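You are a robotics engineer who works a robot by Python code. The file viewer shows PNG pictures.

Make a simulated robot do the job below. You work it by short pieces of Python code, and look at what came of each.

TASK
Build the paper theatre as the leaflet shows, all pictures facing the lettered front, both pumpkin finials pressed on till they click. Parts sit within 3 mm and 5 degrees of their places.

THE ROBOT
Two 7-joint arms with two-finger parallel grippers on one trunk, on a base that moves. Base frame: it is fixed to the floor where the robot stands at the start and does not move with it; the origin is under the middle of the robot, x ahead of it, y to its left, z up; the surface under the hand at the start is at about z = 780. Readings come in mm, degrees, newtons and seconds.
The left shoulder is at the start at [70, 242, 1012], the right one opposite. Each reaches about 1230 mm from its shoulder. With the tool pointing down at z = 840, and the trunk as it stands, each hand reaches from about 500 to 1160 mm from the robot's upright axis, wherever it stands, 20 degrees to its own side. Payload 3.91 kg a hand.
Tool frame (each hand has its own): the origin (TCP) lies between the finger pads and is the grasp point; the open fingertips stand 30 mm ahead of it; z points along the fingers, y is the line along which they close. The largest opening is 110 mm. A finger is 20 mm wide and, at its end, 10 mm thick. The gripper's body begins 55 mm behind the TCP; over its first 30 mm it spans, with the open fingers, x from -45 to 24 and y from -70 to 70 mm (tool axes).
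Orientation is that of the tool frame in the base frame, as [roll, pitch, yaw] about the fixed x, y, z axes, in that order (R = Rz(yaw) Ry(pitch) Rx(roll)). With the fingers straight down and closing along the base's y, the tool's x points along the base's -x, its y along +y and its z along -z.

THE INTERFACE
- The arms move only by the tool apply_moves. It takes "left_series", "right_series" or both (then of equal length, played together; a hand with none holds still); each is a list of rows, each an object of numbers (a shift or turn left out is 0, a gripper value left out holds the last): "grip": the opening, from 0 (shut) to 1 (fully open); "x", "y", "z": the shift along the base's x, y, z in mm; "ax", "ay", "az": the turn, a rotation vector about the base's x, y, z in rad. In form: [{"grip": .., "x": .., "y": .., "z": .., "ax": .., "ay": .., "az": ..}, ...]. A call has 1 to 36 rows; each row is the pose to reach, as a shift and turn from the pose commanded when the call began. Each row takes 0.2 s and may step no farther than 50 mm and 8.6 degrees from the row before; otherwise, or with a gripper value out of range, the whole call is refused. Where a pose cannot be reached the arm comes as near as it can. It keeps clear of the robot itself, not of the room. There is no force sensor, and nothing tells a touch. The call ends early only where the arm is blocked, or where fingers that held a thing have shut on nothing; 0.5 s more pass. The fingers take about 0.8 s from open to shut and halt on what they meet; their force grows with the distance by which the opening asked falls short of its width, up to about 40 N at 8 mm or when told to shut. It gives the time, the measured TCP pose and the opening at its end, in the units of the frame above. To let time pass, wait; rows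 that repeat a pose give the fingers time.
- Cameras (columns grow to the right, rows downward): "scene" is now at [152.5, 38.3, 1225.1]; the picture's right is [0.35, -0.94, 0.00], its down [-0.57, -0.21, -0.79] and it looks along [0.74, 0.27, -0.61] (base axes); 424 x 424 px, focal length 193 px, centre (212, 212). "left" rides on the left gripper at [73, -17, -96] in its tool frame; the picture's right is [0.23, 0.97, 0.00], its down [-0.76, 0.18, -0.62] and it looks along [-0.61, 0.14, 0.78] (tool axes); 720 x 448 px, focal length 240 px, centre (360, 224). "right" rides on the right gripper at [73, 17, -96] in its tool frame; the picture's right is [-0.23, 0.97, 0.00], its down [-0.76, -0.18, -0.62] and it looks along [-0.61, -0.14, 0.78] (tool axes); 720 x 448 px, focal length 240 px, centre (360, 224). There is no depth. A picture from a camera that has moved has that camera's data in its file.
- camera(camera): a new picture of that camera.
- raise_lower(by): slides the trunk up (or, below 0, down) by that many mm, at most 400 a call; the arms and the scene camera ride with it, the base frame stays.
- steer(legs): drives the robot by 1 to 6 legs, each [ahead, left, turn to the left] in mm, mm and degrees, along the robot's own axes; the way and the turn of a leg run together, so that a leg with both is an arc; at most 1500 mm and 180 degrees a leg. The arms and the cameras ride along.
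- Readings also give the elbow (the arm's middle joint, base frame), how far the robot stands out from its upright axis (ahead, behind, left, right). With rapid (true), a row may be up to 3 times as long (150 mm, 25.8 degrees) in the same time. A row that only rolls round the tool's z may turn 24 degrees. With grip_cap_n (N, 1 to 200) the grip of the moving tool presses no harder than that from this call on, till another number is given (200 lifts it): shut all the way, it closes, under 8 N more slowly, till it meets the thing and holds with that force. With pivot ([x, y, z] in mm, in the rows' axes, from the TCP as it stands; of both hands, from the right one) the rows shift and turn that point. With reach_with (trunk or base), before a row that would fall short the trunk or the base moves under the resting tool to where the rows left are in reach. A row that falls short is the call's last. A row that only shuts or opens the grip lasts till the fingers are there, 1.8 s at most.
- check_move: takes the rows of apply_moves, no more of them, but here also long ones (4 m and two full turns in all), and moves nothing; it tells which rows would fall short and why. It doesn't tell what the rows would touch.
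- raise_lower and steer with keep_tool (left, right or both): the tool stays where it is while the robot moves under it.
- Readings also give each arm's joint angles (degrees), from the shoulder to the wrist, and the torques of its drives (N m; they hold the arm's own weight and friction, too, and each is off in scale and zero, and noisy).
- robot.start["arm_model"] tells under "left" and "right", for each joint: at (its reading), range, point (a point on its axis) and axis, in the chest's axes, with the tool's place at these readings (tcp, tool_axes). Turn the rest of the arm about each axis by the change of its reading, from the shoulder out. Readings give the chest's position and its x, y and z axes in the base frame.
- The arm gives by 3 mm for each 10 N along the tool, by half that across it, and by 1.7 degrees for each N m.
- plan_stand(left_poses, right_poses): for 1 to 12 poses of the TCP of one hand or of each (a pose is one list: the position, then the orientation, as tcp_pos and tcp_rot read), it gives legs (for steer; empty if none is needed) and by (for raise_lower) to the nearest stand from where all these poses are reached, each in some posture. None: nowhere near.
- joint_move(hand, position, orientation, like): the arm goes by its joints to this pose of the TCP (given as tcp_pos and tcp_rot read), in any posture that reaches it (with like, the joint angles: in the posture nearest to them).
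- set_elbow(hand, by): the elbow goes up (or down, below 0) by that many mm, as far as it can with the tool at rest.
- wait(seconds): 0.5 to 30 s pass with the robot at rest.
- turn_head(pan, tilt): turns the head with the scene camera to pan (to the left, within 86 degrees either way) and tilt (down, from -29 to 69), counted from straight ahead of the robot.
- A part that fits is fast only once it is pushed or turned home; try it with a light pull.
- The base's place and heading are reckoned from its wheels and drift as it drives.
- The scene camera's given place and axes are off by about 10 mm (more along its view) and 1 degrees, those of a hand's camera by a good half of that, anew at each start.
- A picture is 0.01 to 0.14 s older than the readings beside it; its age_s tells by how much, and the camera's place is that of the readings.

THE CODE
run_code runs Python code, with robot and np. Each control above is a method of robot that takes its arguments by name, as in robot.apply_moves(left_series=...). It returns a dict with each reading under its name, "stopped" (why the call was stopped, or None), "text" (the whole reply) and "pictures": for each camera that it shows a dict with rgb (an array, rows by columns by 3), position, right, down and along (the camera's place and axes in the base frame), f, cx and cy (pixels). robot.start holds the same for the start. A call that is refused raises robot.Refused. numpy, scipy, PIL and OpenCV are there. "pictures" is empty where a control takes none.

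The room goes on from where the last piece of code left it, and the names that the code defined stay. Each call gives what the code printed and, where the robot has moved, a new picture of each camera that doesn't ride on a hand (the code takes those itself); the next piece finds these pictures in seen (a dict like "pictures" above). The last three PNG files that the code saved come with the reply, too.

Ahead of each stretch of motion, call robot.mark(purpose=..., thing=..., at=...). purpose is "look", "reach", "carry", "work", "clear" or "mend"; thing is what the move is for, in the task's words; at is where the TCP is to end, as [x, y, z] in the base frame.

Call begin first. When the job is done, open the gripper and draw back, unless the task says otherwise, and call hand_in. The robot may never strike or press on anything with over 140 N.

Request:
begin()

```text
The code runs in /workdir/runs/start0.
clock: 0.0
left_tcp_pos: [566.8, 600.2, 1103.1]
left_tcp_rot: [-180.0, 0.0, 180.0]
left_grip_width: 109.7
left_joint angles: [5.5, 110.7, 11.0, 108.7, 114.9, -98.0, 21.6]
left_joint torques: [12.63, 26.4, 19.64, -9.98, -0.23, 0.46, -0.31]
left_elbow: [89.2, 747.8, 1213.1]
right_tcp_pos: [768.1, -40.4, 1113.6]
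right_tcp_rot: [-180.0, 0.0, -180.0]
right_grip_width: 109.9
right_joint angles: [97.3, 26.1, -67.2, 92.2, -82.1, 115.3, -110.8]
right_joint torques: [49.89, -0.2, 15.44, -2.09, 0.22, -0.21, -0.16]
right_elbow: [563.4, -448.9, 1090.5]
trunk travel left (down, up): [-457.0, 483.0]
robot x, y, heading: [2.0, 0.9, 0.0]
stands out: [828.0, 270.0, 842.0, 539.0]
chest position: [8.0, 2.0, 1011.3]
chest axes: [[1.0, 0.0, -0.008], [0.0, 1.0, -0.0033], [0.008, 0.0033, 1.0]]
head pan, tilt: [20.3, 37.3]
at 0 s; pictures: scene
```

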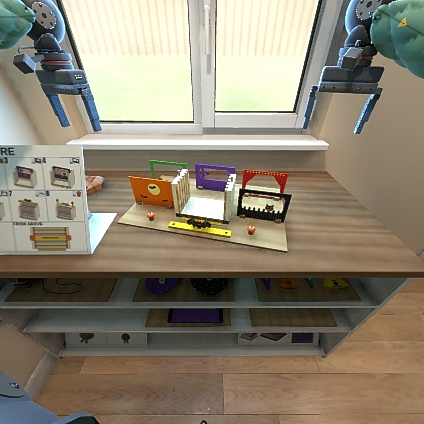

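```python
from PIL import Image
import cv2
print(robot.start.keys())
print(robot.start['arm_model'])
def save(p,name,scale=2,crop=None):
    im=Image.fromarray(np.asarray(p['rgb']).astype(np.uint8))
    if crop: im=im.crop(crop)
    im=im.resize((int(im.width*scale),int(im.height*scale)),Image.LANCZOS)
    im.save(name)
P={}
for c in ['scene','left','right']:
    r=robot.camera(camera=c)
    p=r['pictures'][c]; P[c]=p
    print({k:v for k,v in p.items() if k!='rgb'})
    save(p,c+'.png',2 if c!='scene' else 3)
```

```text
dict_keys(['stopped', 'text', 'clock', 'left_tcp_pos', 'left_tcp_rot', 'left_grip_width', 'left_joint angles', 'left_joint torques', 'left_elbow', 'right_tcp_pos', 'right_tcp_rot', 'right_grip_width', 'right_joint angles', 'right_joint torques', 'right_elbow', 'trunk travel left (down, up)', 'robot x, y, heading', 'stands out', 'chest position', 'chest axes', 'head pan, tilt', 'pictures', 'arm_model'])
{'left': {'at': [5.51, 110.71, 11.01, 108.74, 114.86, -97.98, 21.55], 'range': [[-66.0, 170.0], [-23.0, 147.0], [-147.0, 147.0], [2.0, 144.0], [-164.0, 164.0], [-115.0, 115.0], [-172.0, 172.0]], 'point': [[61.8, 152.5, 1.7], [61.8, 239.1, 2.0], [55.9, 390.7, 59.6], [77.5, 741.8, 204.3], [234.4, 715.5, 244.2], [546.3, 591.7, 295.3], [547.1, 592.0, 240.3]], 'axis': [[0.0, -1.0, -0.0033], [0.9946, -0.0003, 0.104], [0.0368, -0.9342, -0.3548], [0.2854, 0.3501, -0.8922], [-0.9188, 0.3649, -0.1507], [-0.3675, -0.9299, -0.0112], [-0.0154, -0.006, 0.9999]], 'slides': [False, False, False, False, False, False, False], 'tcp': [549.2, 592.8, 105.4], 'tool_axes': [[-0.9999, 0.0004, -0.0154], [0.0003, 1.0, 0.006], [0.0154, 0.006, -0.9999]]}, 'right': {'at': [97.27, 26.07, -67.21, 92.17, -82.08, 115.27, -110.85], 'range': [[-66.0, 170.0], [-23.0, 147.0], [-147.0, 147.0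], [2.0, 144.0], [-164.0, 164.0], [-115.0, 115.0], [-172.0, 172.0]], 'point': [[61.9, -159.3, 0.7], [61.9, -245.9, 0.4], [206.3, -317.2, 19.8], [556.2, -453.0, 81.4], [640.1, -333.6, 156.1], [747.1, -47.5, 304.2], [747.9, -47.2, 249.2]], 'axis': [[0.0, -1.0, -0.0033], [0.1346, 0.0033, -0.9909], [0.8901, -0.4398, 0.1194], [-0.2927, -0.351, 0.8895], [0.3153, 0.8428, 0.4363], [-0.9344, 0.3559, -0.0123], [0.0152, 0.0055, -0.9999]], 'slides': [False, False, False, False, False, False, False], 'tcp': [750.0, -46.4, 114.2], 'tool_axes': [[-0.9999, 0.0, -0.0152], [0.0, 1.0, 0.0055], [0.0152, 0.0055, -0.9999]]}}
{'position': array([ 152.5,   38.3, 1225.1]), 'right': array([ 3.467e-01, -9.380e-01,  3.000e-04]), 'down': array([-0.5743, -0.2126, -0.7905]), 'along': array([ 0.7416,  0.2739, -0.6124]), 'f': 192.8, 'cx': 212.0, 'cy': 212.0, 'age_s': 0.045}
{'position': array([ 495.4,  583.2, 1200.7]), 'right': array([-2.269e-01,  9.739e-01, -8.000e-04]), 'down': array([0.7621, 0.178 , 0.6225]), 'along': array([ 0.6064,  0.1407, -0.7826]), 'f': 240.0, 'cx': 360.0, 'cy': 224.0, 'age_s': 0.047}
{'position': array([ 694.3,  -20.9, 1208.5]), 'right': array([ 0.2264,  0.974 , -0.0021]), 'down': array([ 0.7628, -0.176 ,  0.6222]), 'along': array([ 0.6056, -0.1425, -0.7829]), 'f': 240.0, 'cx': 360.0, 'cy': 224.0, 'age_s': 0.053}
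at 0 s; pictures: scene.png, left.png, right.png
```

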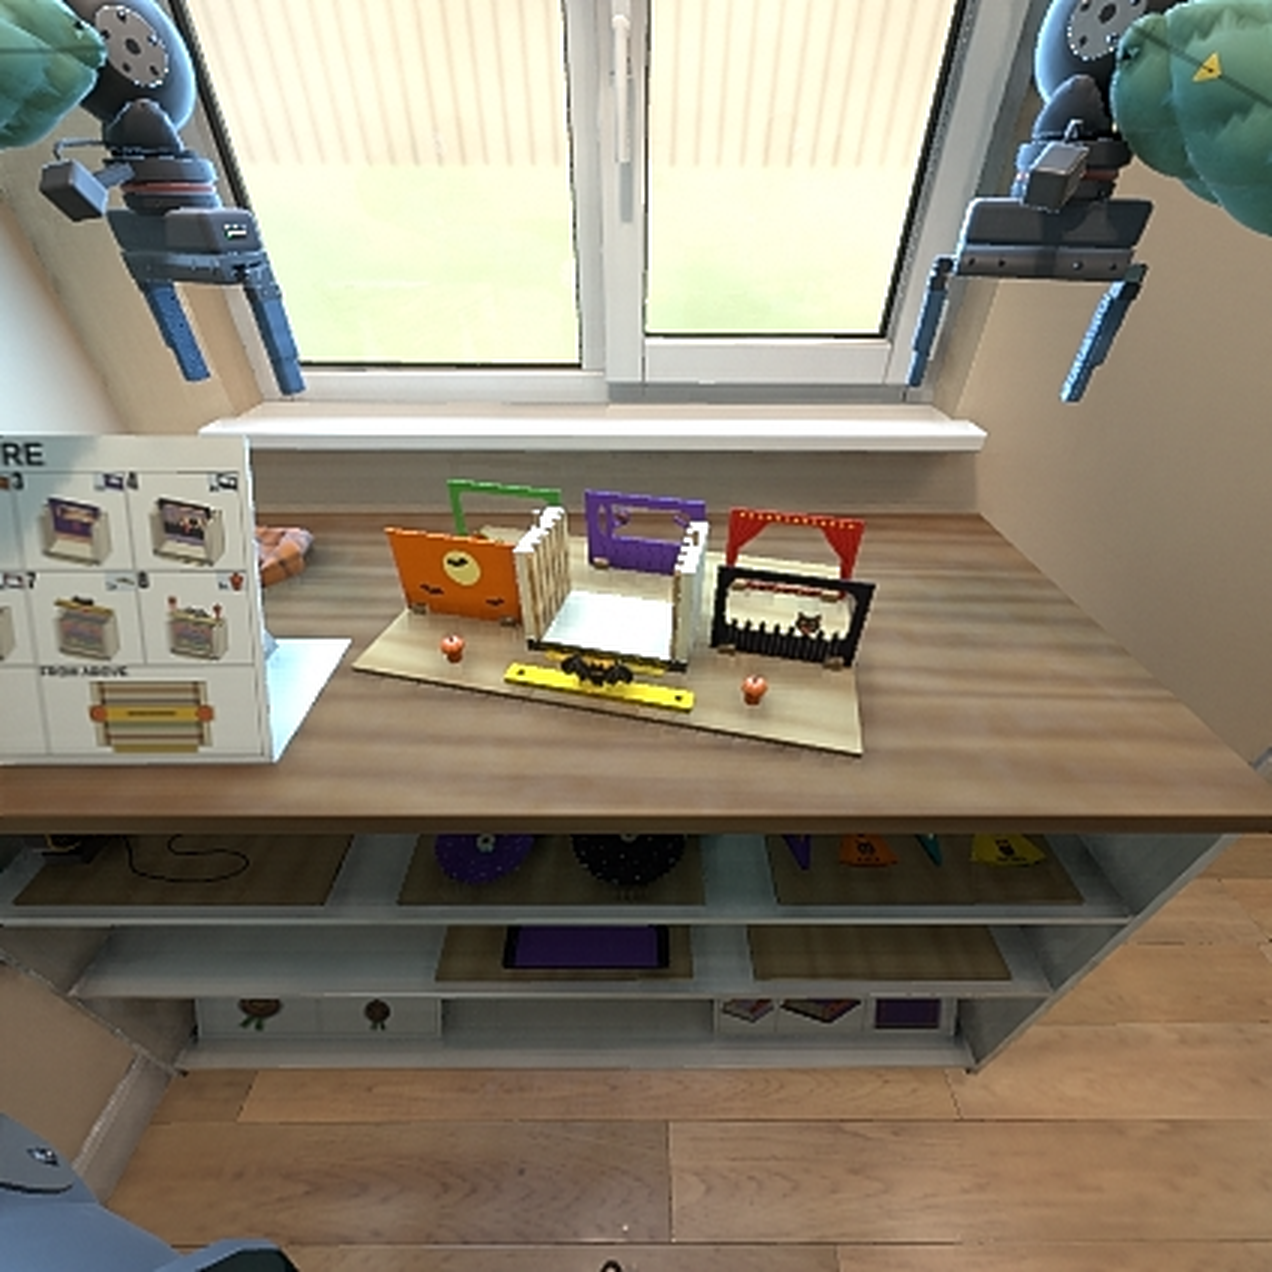

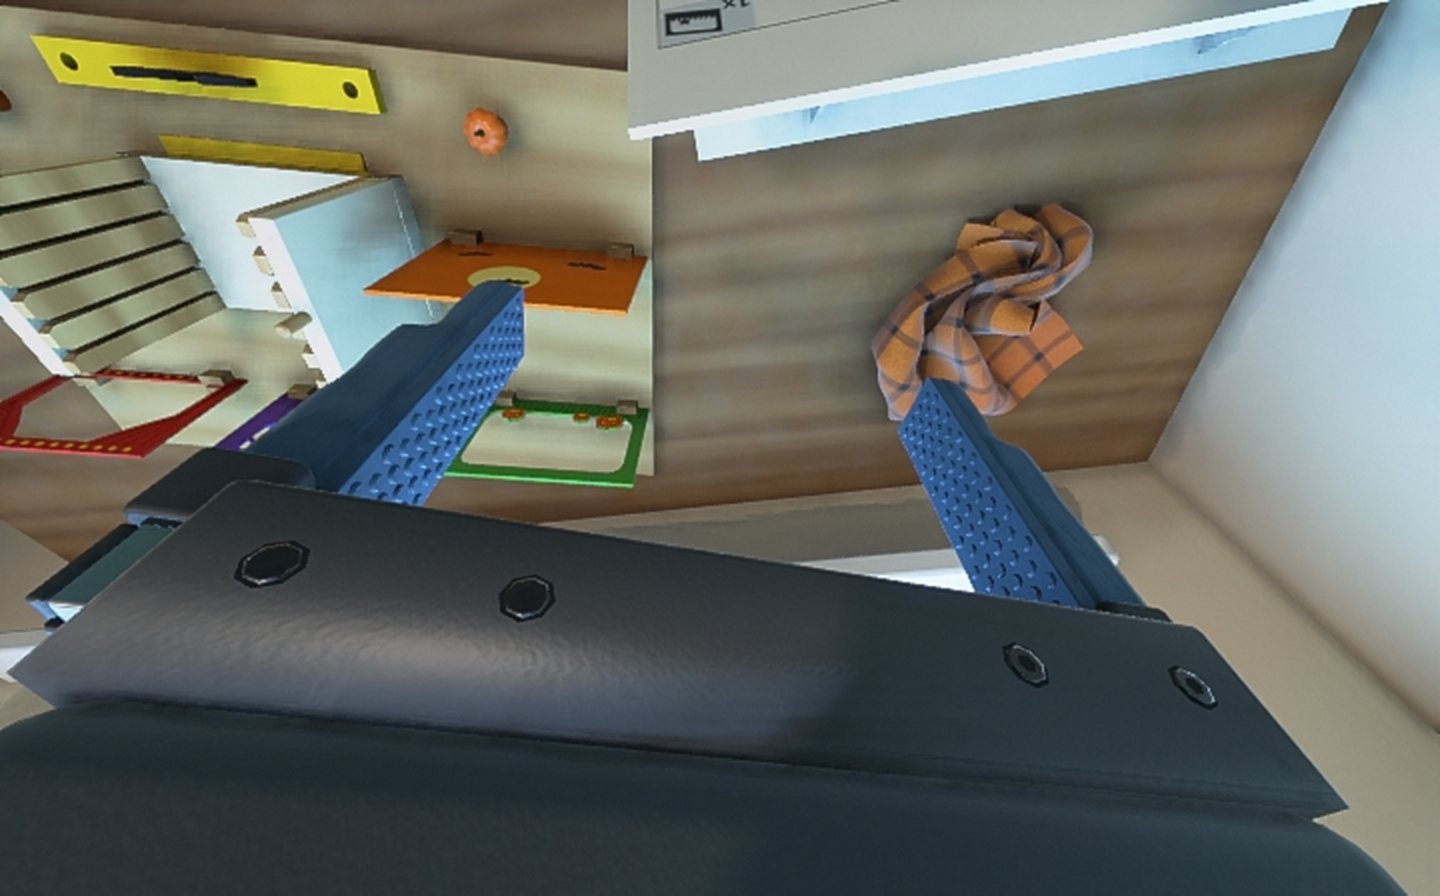

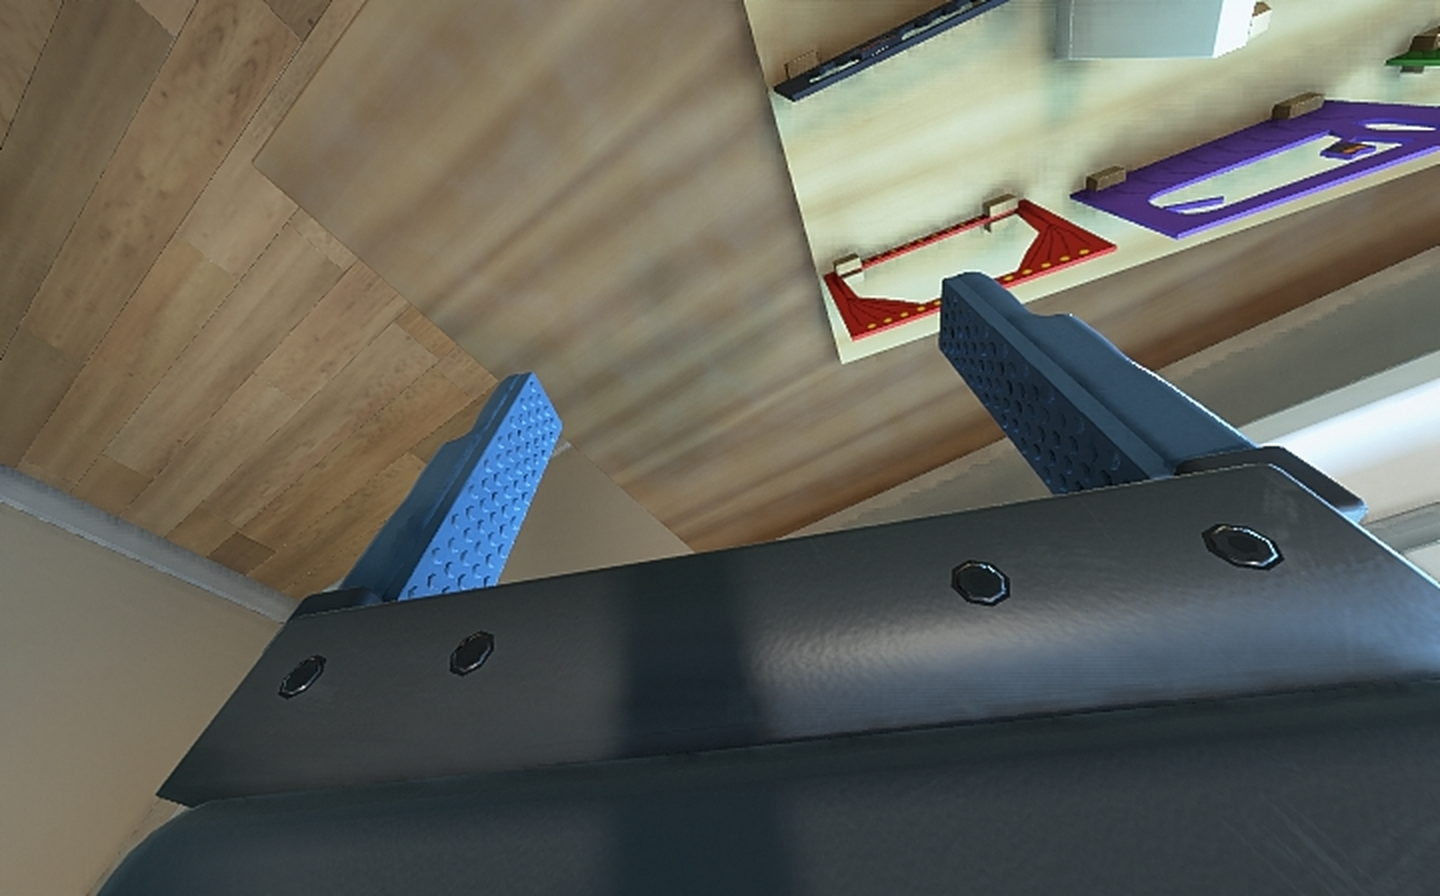

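```python
P0=dict(P)
robot.mark(purpose="look",thing="leaflet",at=[566.8,600.2,1103.1])
r=robot.turn_head(pan=48,tilt=30)
print(r['text'])
p=robot.camera(camera='scene')['pictures']['scene']; P['scene2']=p
print({k:v for k,v in p.items() if k!='rgb'})
save(p,'scene.png',3)
```

```text
clock: 1.3
left_tcp_pos: [566.5, 600.5, 1103.3]
left_tcp_rot: [-179.9, -0.1, 180.0]
left_grip_width: 109.7
left_joint angles: [5.6, 110.7, 11.0, 108.7, 114.9, -98.1, 21.5]
left_joint torques: [13.54, 25.53, 19.51, -10.3, -0.11, 0.39, -0.25]
left_elbow: [88.3, 746.7, 1208.9]
right_tcp_pos: [767.9, -40.4, 1113.5]
right_tcp_rot: [-180.0, -0.1, -180.0]
right_grip_width: 109.9
right_joint angles: [97.3, 26.1, -67.2, 92.2, -82.1, 115.3, -110.8]
right_joint torques: [49.92, -0.45, 14.75, -1.34, 0.43, -0.04, -0.17]
right_elbow: [563.4, -448.9, 1090.5]
trunk travel left (down, up): [-457.0, 483.0]
robot x, y, heading: [2.0, 0.9, 0.0]
stands out: [828.0, 270.0, 842.0, 539.0]
chest position: [8.0, 2.0, 1011.3]
chest axes: [[1.0, 0.0, -0.008], [0.0, 1.0, -0.0033], [0.008, 0.0033, 1.0]]
head pan, tilt: [48.0, 30.1]
{'position': array([ 129.2,   81. , 1237.9]), 'right': array([ 0.7431, -0.6692, -0.0037]), 'down': array([-0.3424, -0.3754, -0.8613]), 'along': array([ 0.5749,  0.6413, -0.5081]), 'f': 192.8, 'cx': 212.0, 'cy': 212.0, 'age_s': 0.036}
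at 1 s; pictures: scene, scene.png
```

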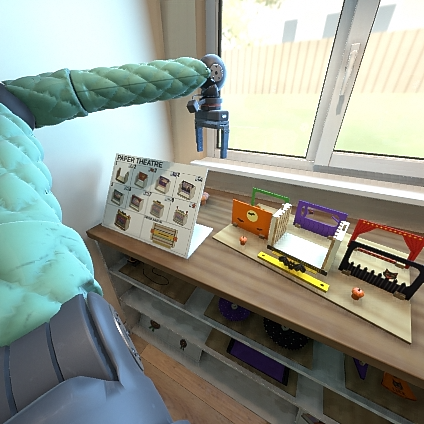

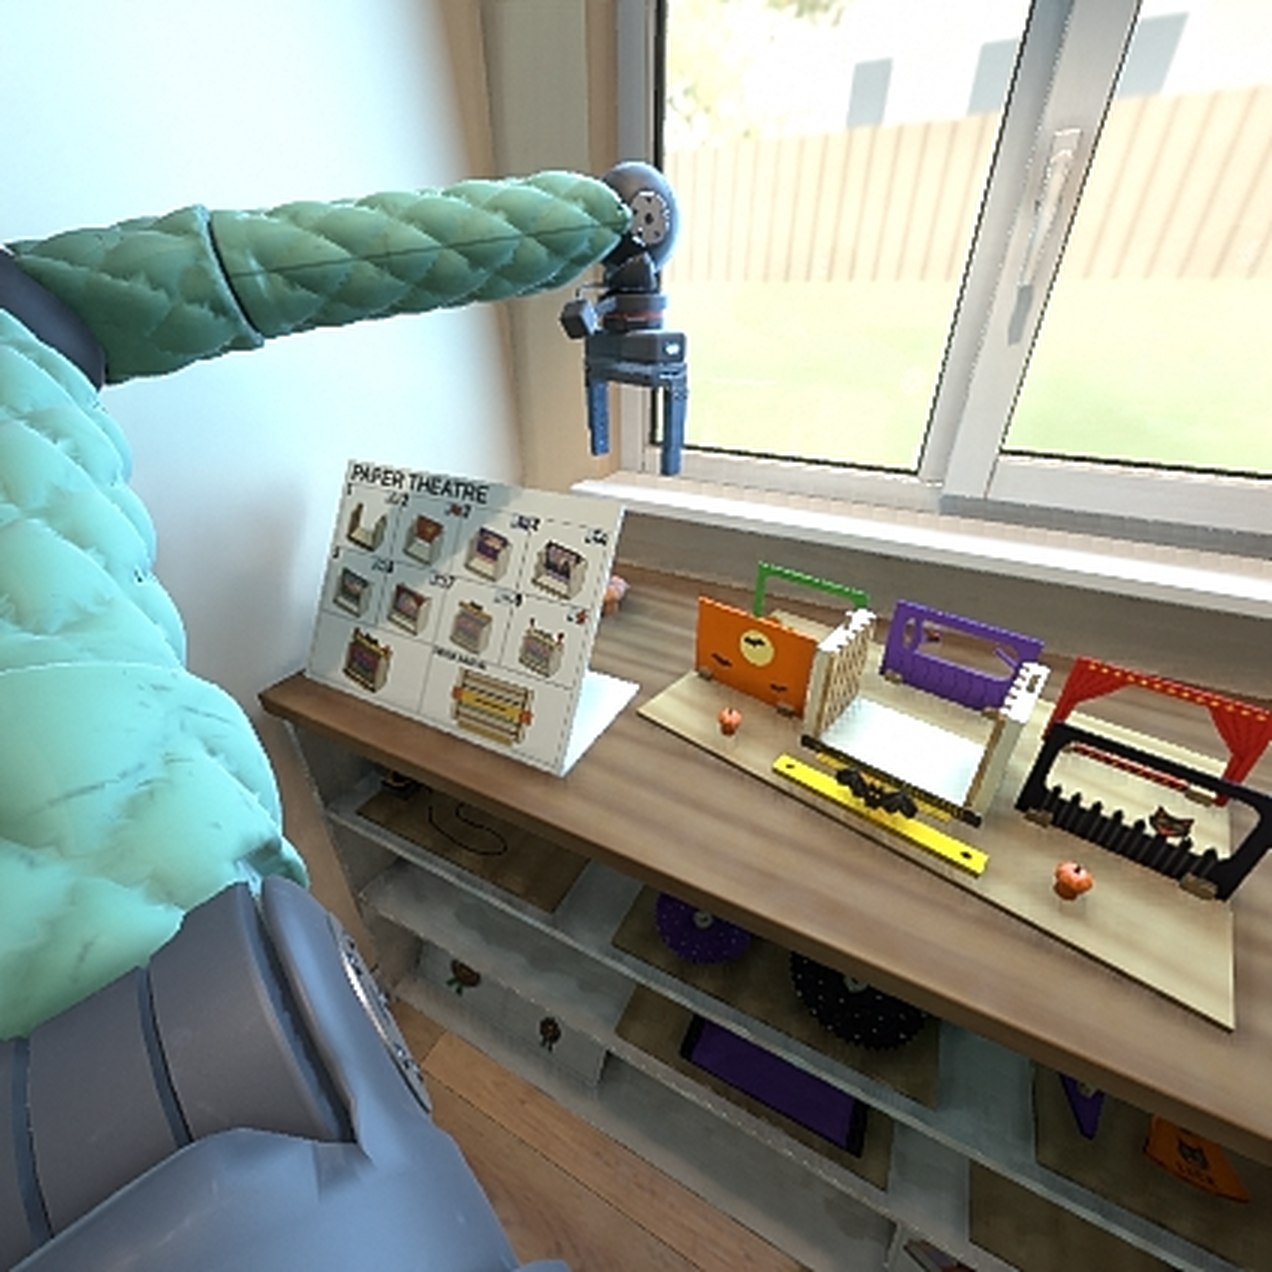

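```python
from scipy.spatial.transform import Rotation as Rot
def ray(p,u,v):
    d=np.array(p['along'])+(u-p['cx'])/p['f']*np.array(p['right'])+(v-p['cy'])/p['f']*np.array(p['down'])
    return np.array(p['position'],float),d/np.linalg.norm(d)
def atz(p,u,v,z):
    o,d=ray(p,u,v); return o+d*(z-o[2])/d[2]
def proj(p,X):
    X=np.asarray(X,float)-np.array(p['position'])
    z=X@np.array(p['along'])
    return np.stack([p['cx']+p['f']*(X@np.array(p['right']))/z,p['cy']+p['f']*(X@np.array(p['down']))/z],-1)
def tri(obs):
    A=np.zeros((3,3));b=np.zeros(3)
    for p,u,v in obs:
        o,d=ray(p,u,v);M=np.eye(3)-np.outer(d,d);A+=M;b+=M@o
    X=np.linalg.solve(A,b)
    return X,[np.round(proj(p,X)-[u,v],1) for p,u,v in obs]
def avg(c,n=6):
    ps=[robot.camera(camera=c)['pictures'][c] for i in range(n)]
    p=dict(ps[-1]); p['rgb']=np.mean([q['rgb'].astype(float) for q in ps],0); return p
p=avg('scene',10);P['scene2']=p
save(p,'a.png',9,(95,145,220,265))
save(p,'b.png',6,(205,180,424,345))
s=P0['scene']
for n,(u,v) in dict(bFL=(354,668),bFR=(861,753),leafBR=(272,762),leafback=(351,640),tabL=(0,815),tabR=(1271,817),pumpL=(453,660),pumpR=(753,704),stFL=(529,650),stFR=(688,671),hdL=(504,682),hdR=(692,710)).items():
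    print(n,atz(s,u/3,v/3,783).round())
for n,(u,v) in dict(leafBL=(304,677),leafBR=(563,776),tabL=(260,696),bFL=(638,712),bFR=(1232,1028)).items():
    print(n,atz(p,u/3,v/3,783).round())
print(tri([(s,246/3,436/3),(P0['left'],630/2,135/2),(p,625/3,507/3)]))
print(tri([(s,386/3,528/3),(P0['left'],627/2,313/2),(p,699/3,597/3)]))
print(tri([(s,453/3,646/3),(P0['left'],486/2,131/2),(p,730/3,718/3)]))
print(tri([(s,449/3,481/3),(P0['left'],633/2,485/2),(p,760/3,563/3)]))
print(tri([(s,865/3,519/3),(P0['right'],856/2,338/2)]))
print(tri([(s,731/3,509/3),(P0['right'],1115/2,247/2),(p,1077/3,659/3)]))
```

```text
bFL [517. 523. 783.]
bFR [588. -38. 783.]
leafBR [377. 499. 783.]
leafback [558. 564. 783.]
tabL [247. 677. 783.]
tabR [ 637. -385.  783.]
pumpL [569. 423. 783.]
pumpR [619.  75. 783.]
stFL [617. 348. 783.]
stFR [647. 157. 783.]
hdL [556. 347. 783.]
hdR [587. 135. 783.]
leafBL [229. 882. 783.]
leafBR [382. 484. 783.]
tabL [172. 874. 783.]
bFL [519. 513. 783.]
bFR [589. -45. 783.]
(array([ 524.55714751,  554.9901745 , 1041.05012193]), [array([0.6, 1.9]), array([-13.8,  14.2]), array([-3.3, -0.9])])
(array([645.48920597, 545.29969556, 891.74933383]), [array([0.4, 1.3]), array([-5.3,  5.4]), array([-2.4, -0.2])])
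(array([575.59653943, 423.25311217, 795.82073149]), [array([0.4, 0.8]), array([-4.5,  5. ]), array([-2.6,  0. ])])
(array([810.9908639 , 569.27531762, 883.547328  ]), [array([0.6, 1.1]), array([-3.1,  3.8]), array([-1.9,  0. ])])
(array([844.96558258,  16.81116231, 916.30557716]), [array([-4.3, -2.2]), array([-13.5,  -1.1])])
(array([817.85765091, 162.14063513, 914.22250842]), [array([-0.9, -1.4]), array([-19.6,  -3.6]), array([-2.6, -3.7])])
at 1 s; pictures: a.png, b.png
```

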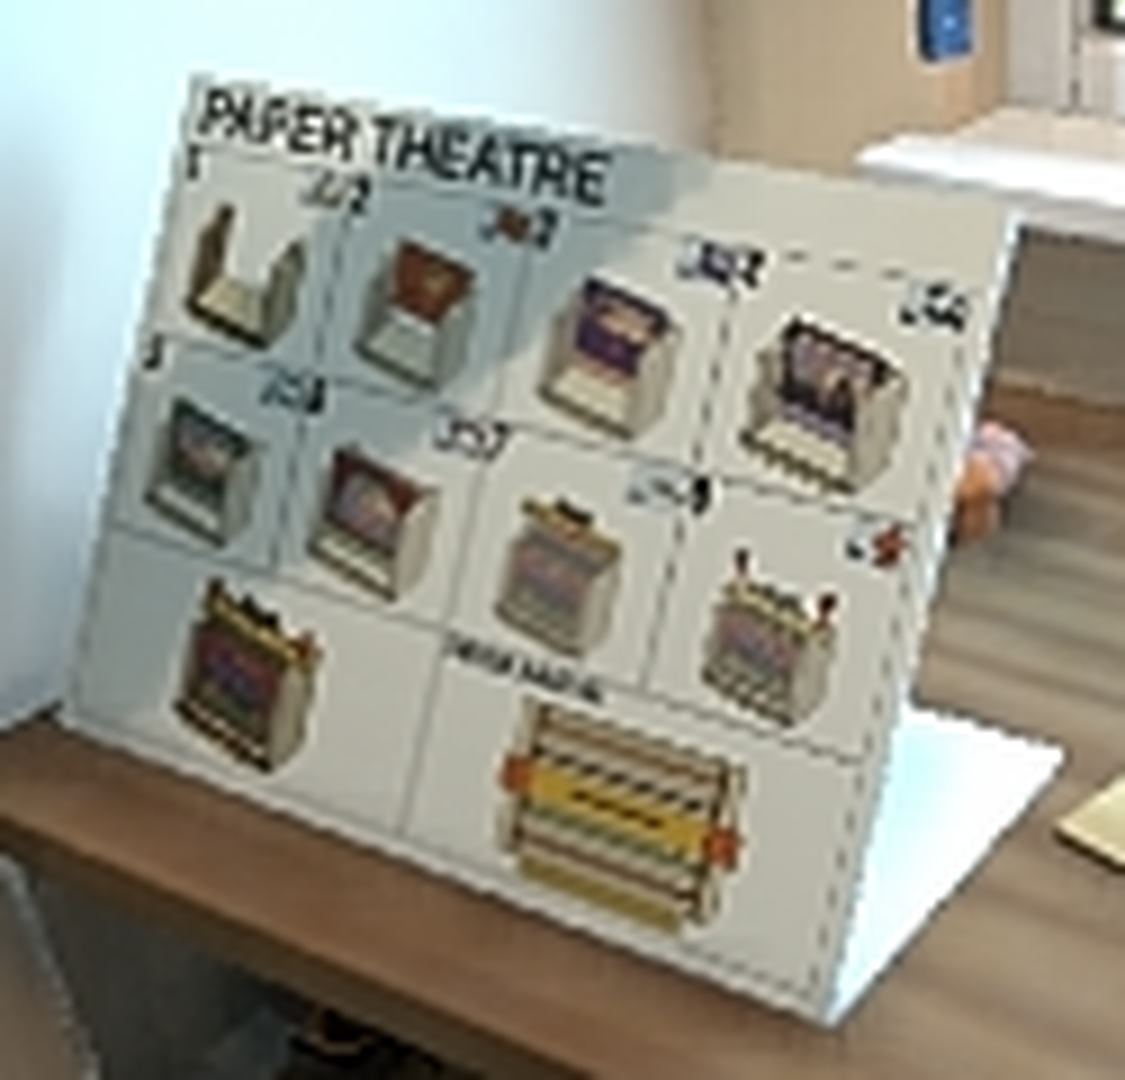

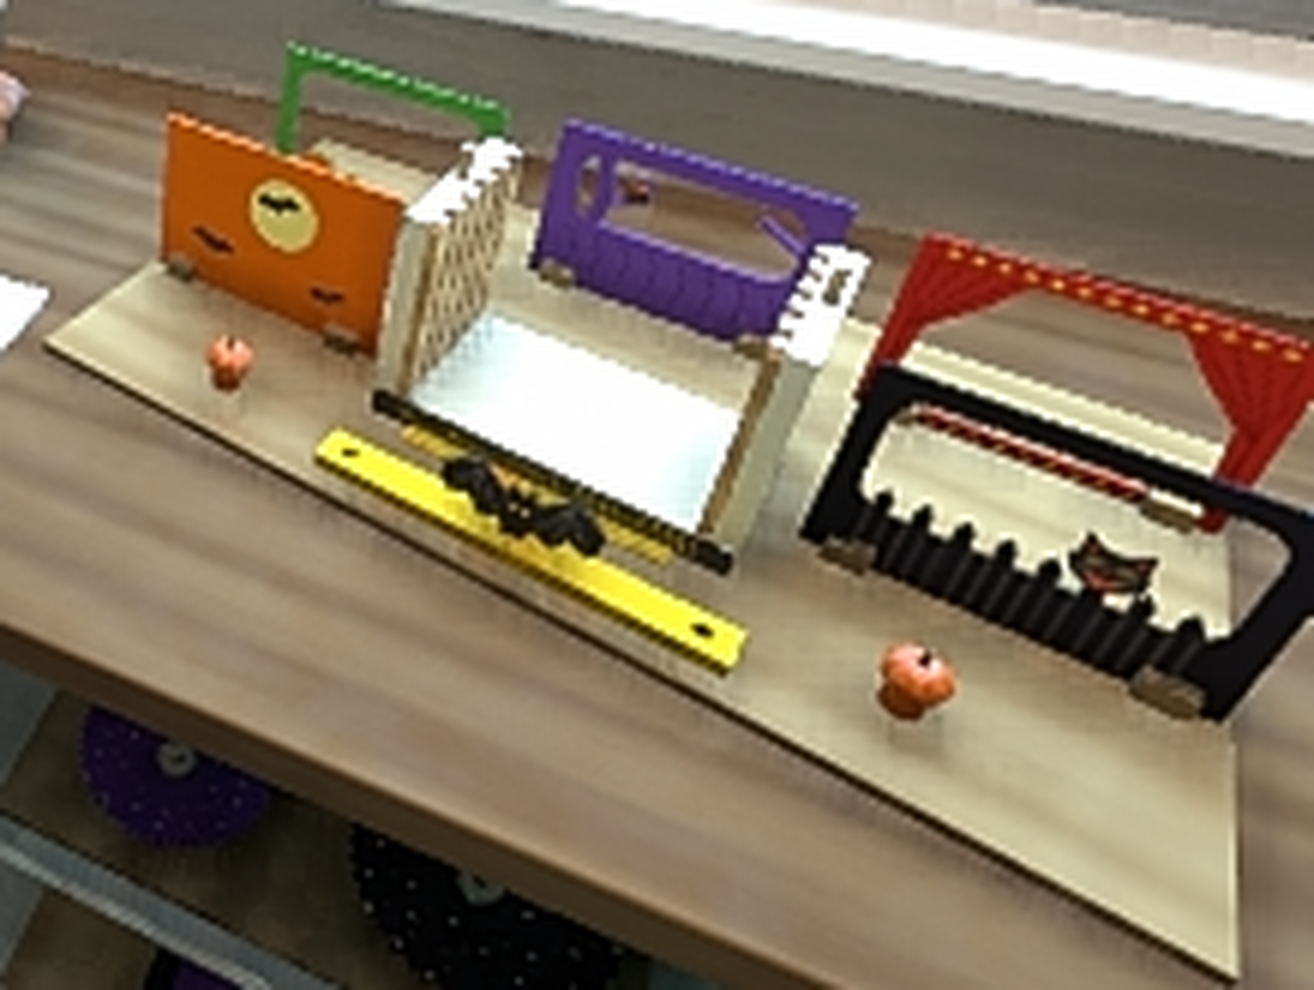

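```python
def pose(r,h):
    return np.array(r[h+'_tcp_pos'],float),Rot.from_euler('xyz',r[h+'_tcp_rot'],degrees=True).as_matrix()
def shot(c,n=6):
    rs=[robot.camera(camera=c) for i in range(n)]
    p=dict(rs[-1]['pictures'][c]); p['rgb']=np.mean([q['pictures'][c]['rgb'].astype(float) for q in rs],0)
    p['r']={k:v for k,v in rs[-1].items() if k!='pictures'}; p['cam']=c
    return p
L0=shot('left');R0=shot('right')
print(L0['r'])
for h,p in (('left',L0),('right',R0)):
    t,R=pose(r,h)
    print(h,R.T@(p['position']-t),R.T@p['right'],R.T@p['down'],R.T@p['along'])
    for y in(-55,55):
        for x in(-10,10):
            print(x,y,proj(p,t+R@[x,y,30])*2, proj(P0['scene'],t+R@[x,y,30])*3)
def rot180(p,name,scale,crop):
    im=Image.fromarray(np.asarray(p['rgb']).astype(np.uint8)).crop(crop)
    im.resize((int(im.width*scale),int(im.height*scale)),Image.LANCZOS).rotate(180).save(name)
rot180(L0,'a.png',4.5,(0,0,340,260))
rot180(R0,'b.png',4.5,(370,0,720,200))
save(P0['scene'],'c.png',10,(0,140,100,260))
```

```text
{'stopped': None, 'text': 'taken', 'taken': ''}
left [ 71.47023545 -17.07010086 -97.44576492] [2.26697211e-01 9.74001651e-01 9.57112449e-05] [-0.76161377  0.17731234 -0.62334063] [-0.60706619  0.14136506  0.78199612]
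-10 -55 [535.02020488 367.4689401 ] [287.86464646 391.0134724 ]
10 -55 [534.49134792 304.48871022] [270.58549772 396.63793418]
-10 55 [875.89268509 434.09682015] [202.60487053 380.55561465]
10 55 [903.54183617 383.26812988] [184.00139046 385.60058057]
right [ 73.76551956  19.6        -94.77139929] [-0.22650541  0.974       0.00290468] [-0.76231394 -0.1754     -0.62293144] [-0.60626619 -0.1433      0.78224306]
-10 -55 [559.09682097 445.63565398] [1021.15001575  389.76148771]
10 -55 [531.02306976 395.64006834] [1024.5771102   395.71339492]
-10 55 [900.24453543 380.75394164] [890.11245831 378.53424079]
10 55 [900.328929 318.754234] [889.66609005 383.83209122]
at 1 s; pictures: a.png, b.png, c.png
```

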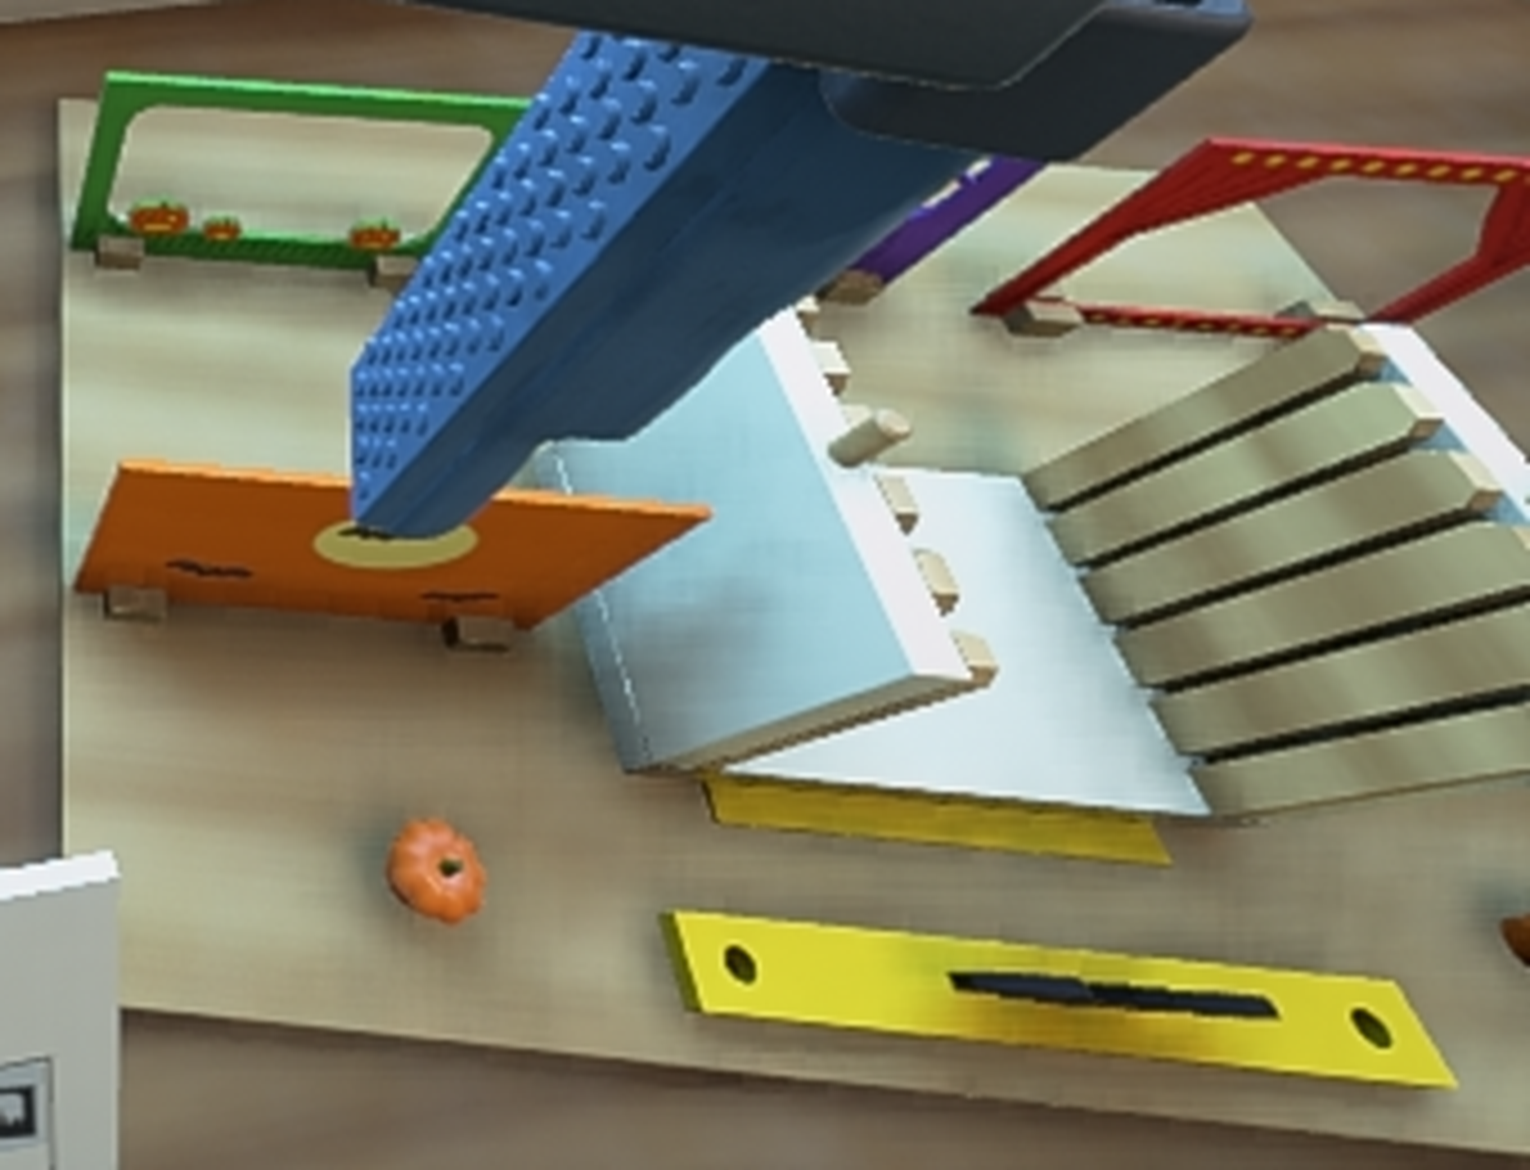

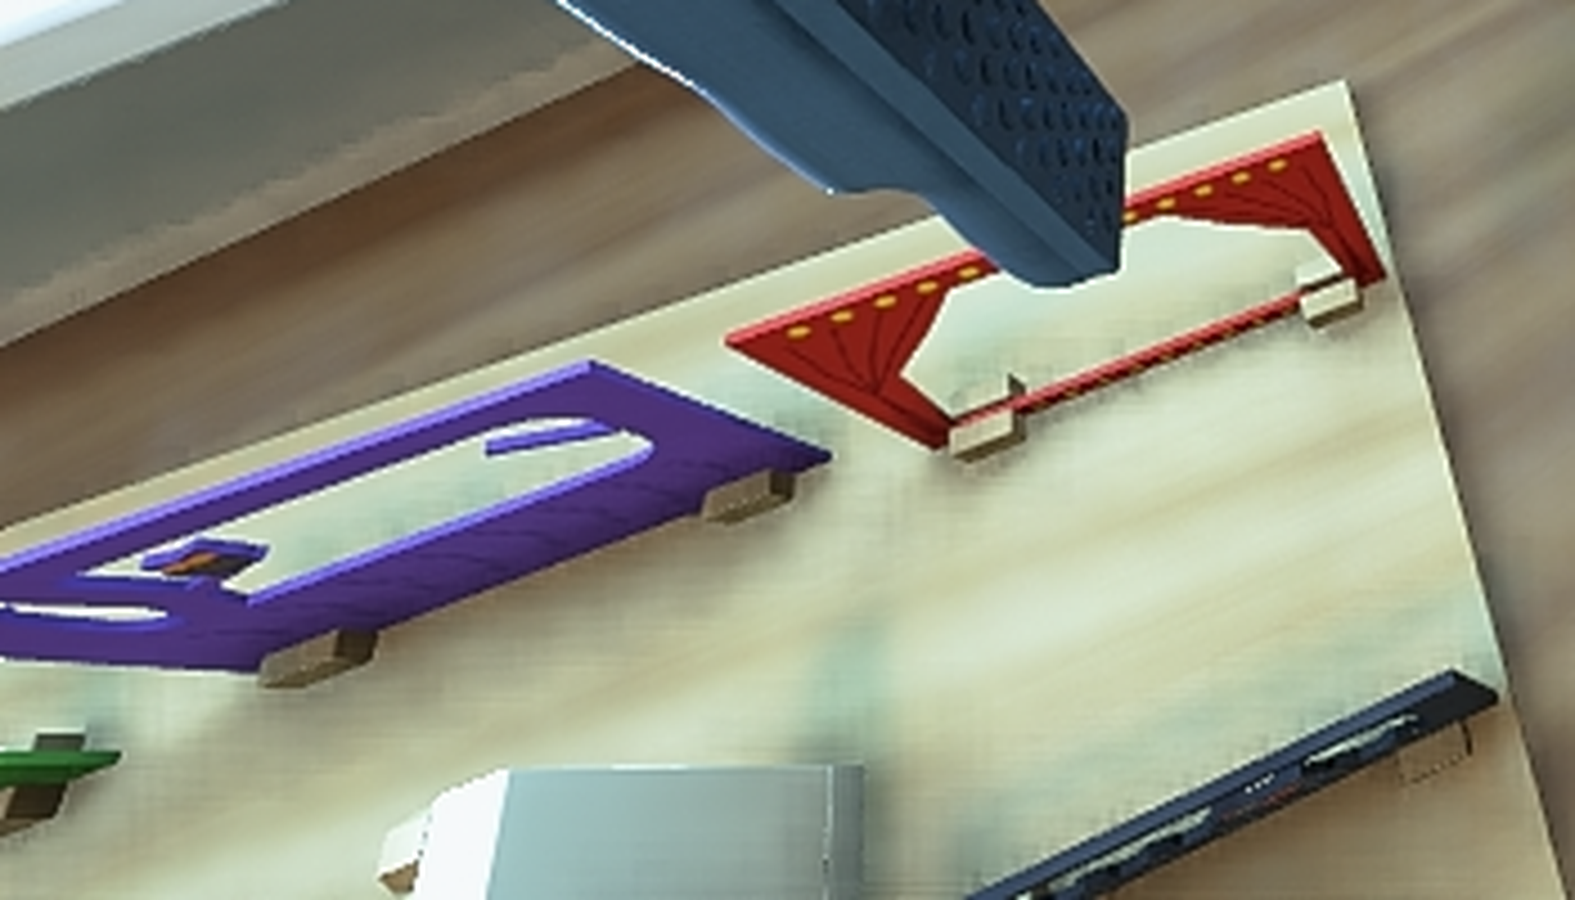

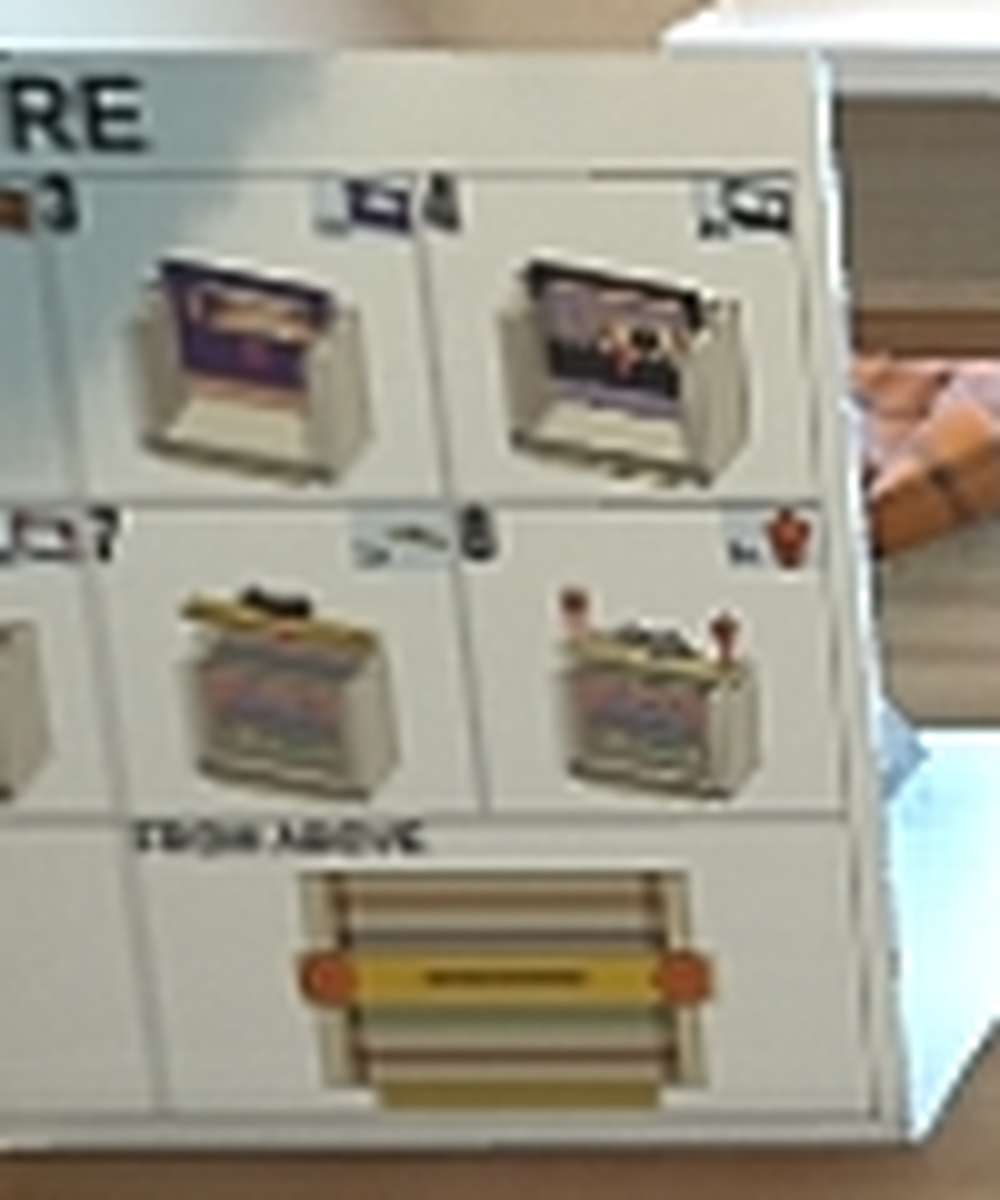

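```python
from PIL import ImageDraw
from scipy.ndimage import map_coordinates, gaussian_filter
def zoom(p,name,crop,scale,pts=None,segs=None,step=10,gamma=1.0):
    a=np.clip(np.asarray(p['rgb'],float),0,255)
    a=255*(a/255)**gamma
    im=Image.fromarray(a.astype(np.uint8)).crop(crop)
    im=im.resize((int(im.width*scale),int(im.height*scale)),Image.BICUBIC)
    d=ImageDraw.Draw(im)
    for u in range((crop[0]//step+1)*step,crop[2],step):
        X=(u-crop[0])*scale; d.line([X,0,X,6],fill='red'); d.text((X-8,7),str(u),fill='red')
    for v in range((crop[1]//step+1)*step,crop[3],step):
        Y=(v-crop[1])*scale; d.line([0,Y,6,Y],fill='red'); d.text((8,Y-5),str(v),fill='red')
    f=lambda q:((q[0]-crop[0])*scale,(q[1]-crop[1])*scale)
    for s_ in segs or []:
        d.line([f(q) for q in s_],fill=(255,0,255))
    for q in pts if pts is not None else []:
        X,Y=f(q); d.ellipse([X-1.5,Y-1.5,X+1.5,Y+1.5],fill=(0,255,255))
    im.save(name)
def edge(p,A,B,w=3,n=None):
    A=np.array(A,float);B=np.array(B,float);L=np.linalg.norm(B-A);t=(B-A)/L;nn=np.array([-t[1],t[0]])
    n=n or max(3,int(L/4)); out=[]
    img=np.asarray(p['rgb'],float); ss=np.arange(-w-1,w+1.01,0.25)
    for k in np.linspace(0,1,n):
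        c=A+(B-A)*k
        Q=c+ss[:,None,None]*nn+np.arange(-1.5,1.6,1)[None,:,None]*t
        pr=np.stack([map_coordinates(img[...,ch],[Q[...,1]-.5,Q[...,0]-.5],order=1,mode='nearest').mean(1) for ch in range(3)],-1)
        g=np.linalg.norm(pr[4:]-pr[:-4],axis=1); s2=ss[2:-2]
        i=np.argmax(g); lo,hi=max(0,i-4),min(len(g),i+5)
        ww=np.clip(g[lo:hi]-0.4*g[i],0,None)
        out.append(np.r_[c+nn*(ww@s2[lo:hi])/ww.sum(),g[i]])
    return np.array(out)
def straight(p,A,B):
    e=edge(p,A,B,4)[:,:2];A=np.array(A,float);B=np.array(B,float);L=np.linalg.norm(B-A);t=(B-A)/L;nn=np.array([-t[1],t[0]])
    s=(e-A)@t/L*2-1;o=(e-A)@nn;c=np.polyfit(s,o,2)
    for i in range(3):
        m=abs(o-np.polyval(c,s))<max(.4,2*np.median(abs(o-np.polyval(c,s))));c=np.polyfit(s[m],o[m],2)
    print(c.round(2),np.std((o-np.polyval(c,s))[m]).round(2),m.mean())
straight(L0,(3,4),(310,36))
straight(L0,(580,228),(690,10))
straight(L0,(322,70),(680,3))
straight(R0,(373,3),(420,178))
straight(R0,(130,84),(246,186))
straight(P0['scene'],(3,271.7),(420,272.3))
zoom(P0['scene'],'a.png',(110,150,300,260),8)
zoom(L0,'b.png',(200,120,520,300),5)
zoom(R0,'c.png',(220,120,540,300),5)
```

```text
[ 0.01  0.17 -0.1 ] 0.12 1.0
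[ 0.    2.01 -2.12] 0.07 1.0
[0.04 0.45 0.2 ] 0.08 1.0
[-0.04 -0.08  0.18] 0.07 0.9111111111111111
[-0.03 -0.17  1.4 ] 0.11 0.8947368421052632
[ 0.   -0.29 -0.19] 0.06 1.0
at 1 s; pictures: a.png, b.png, c.png
```

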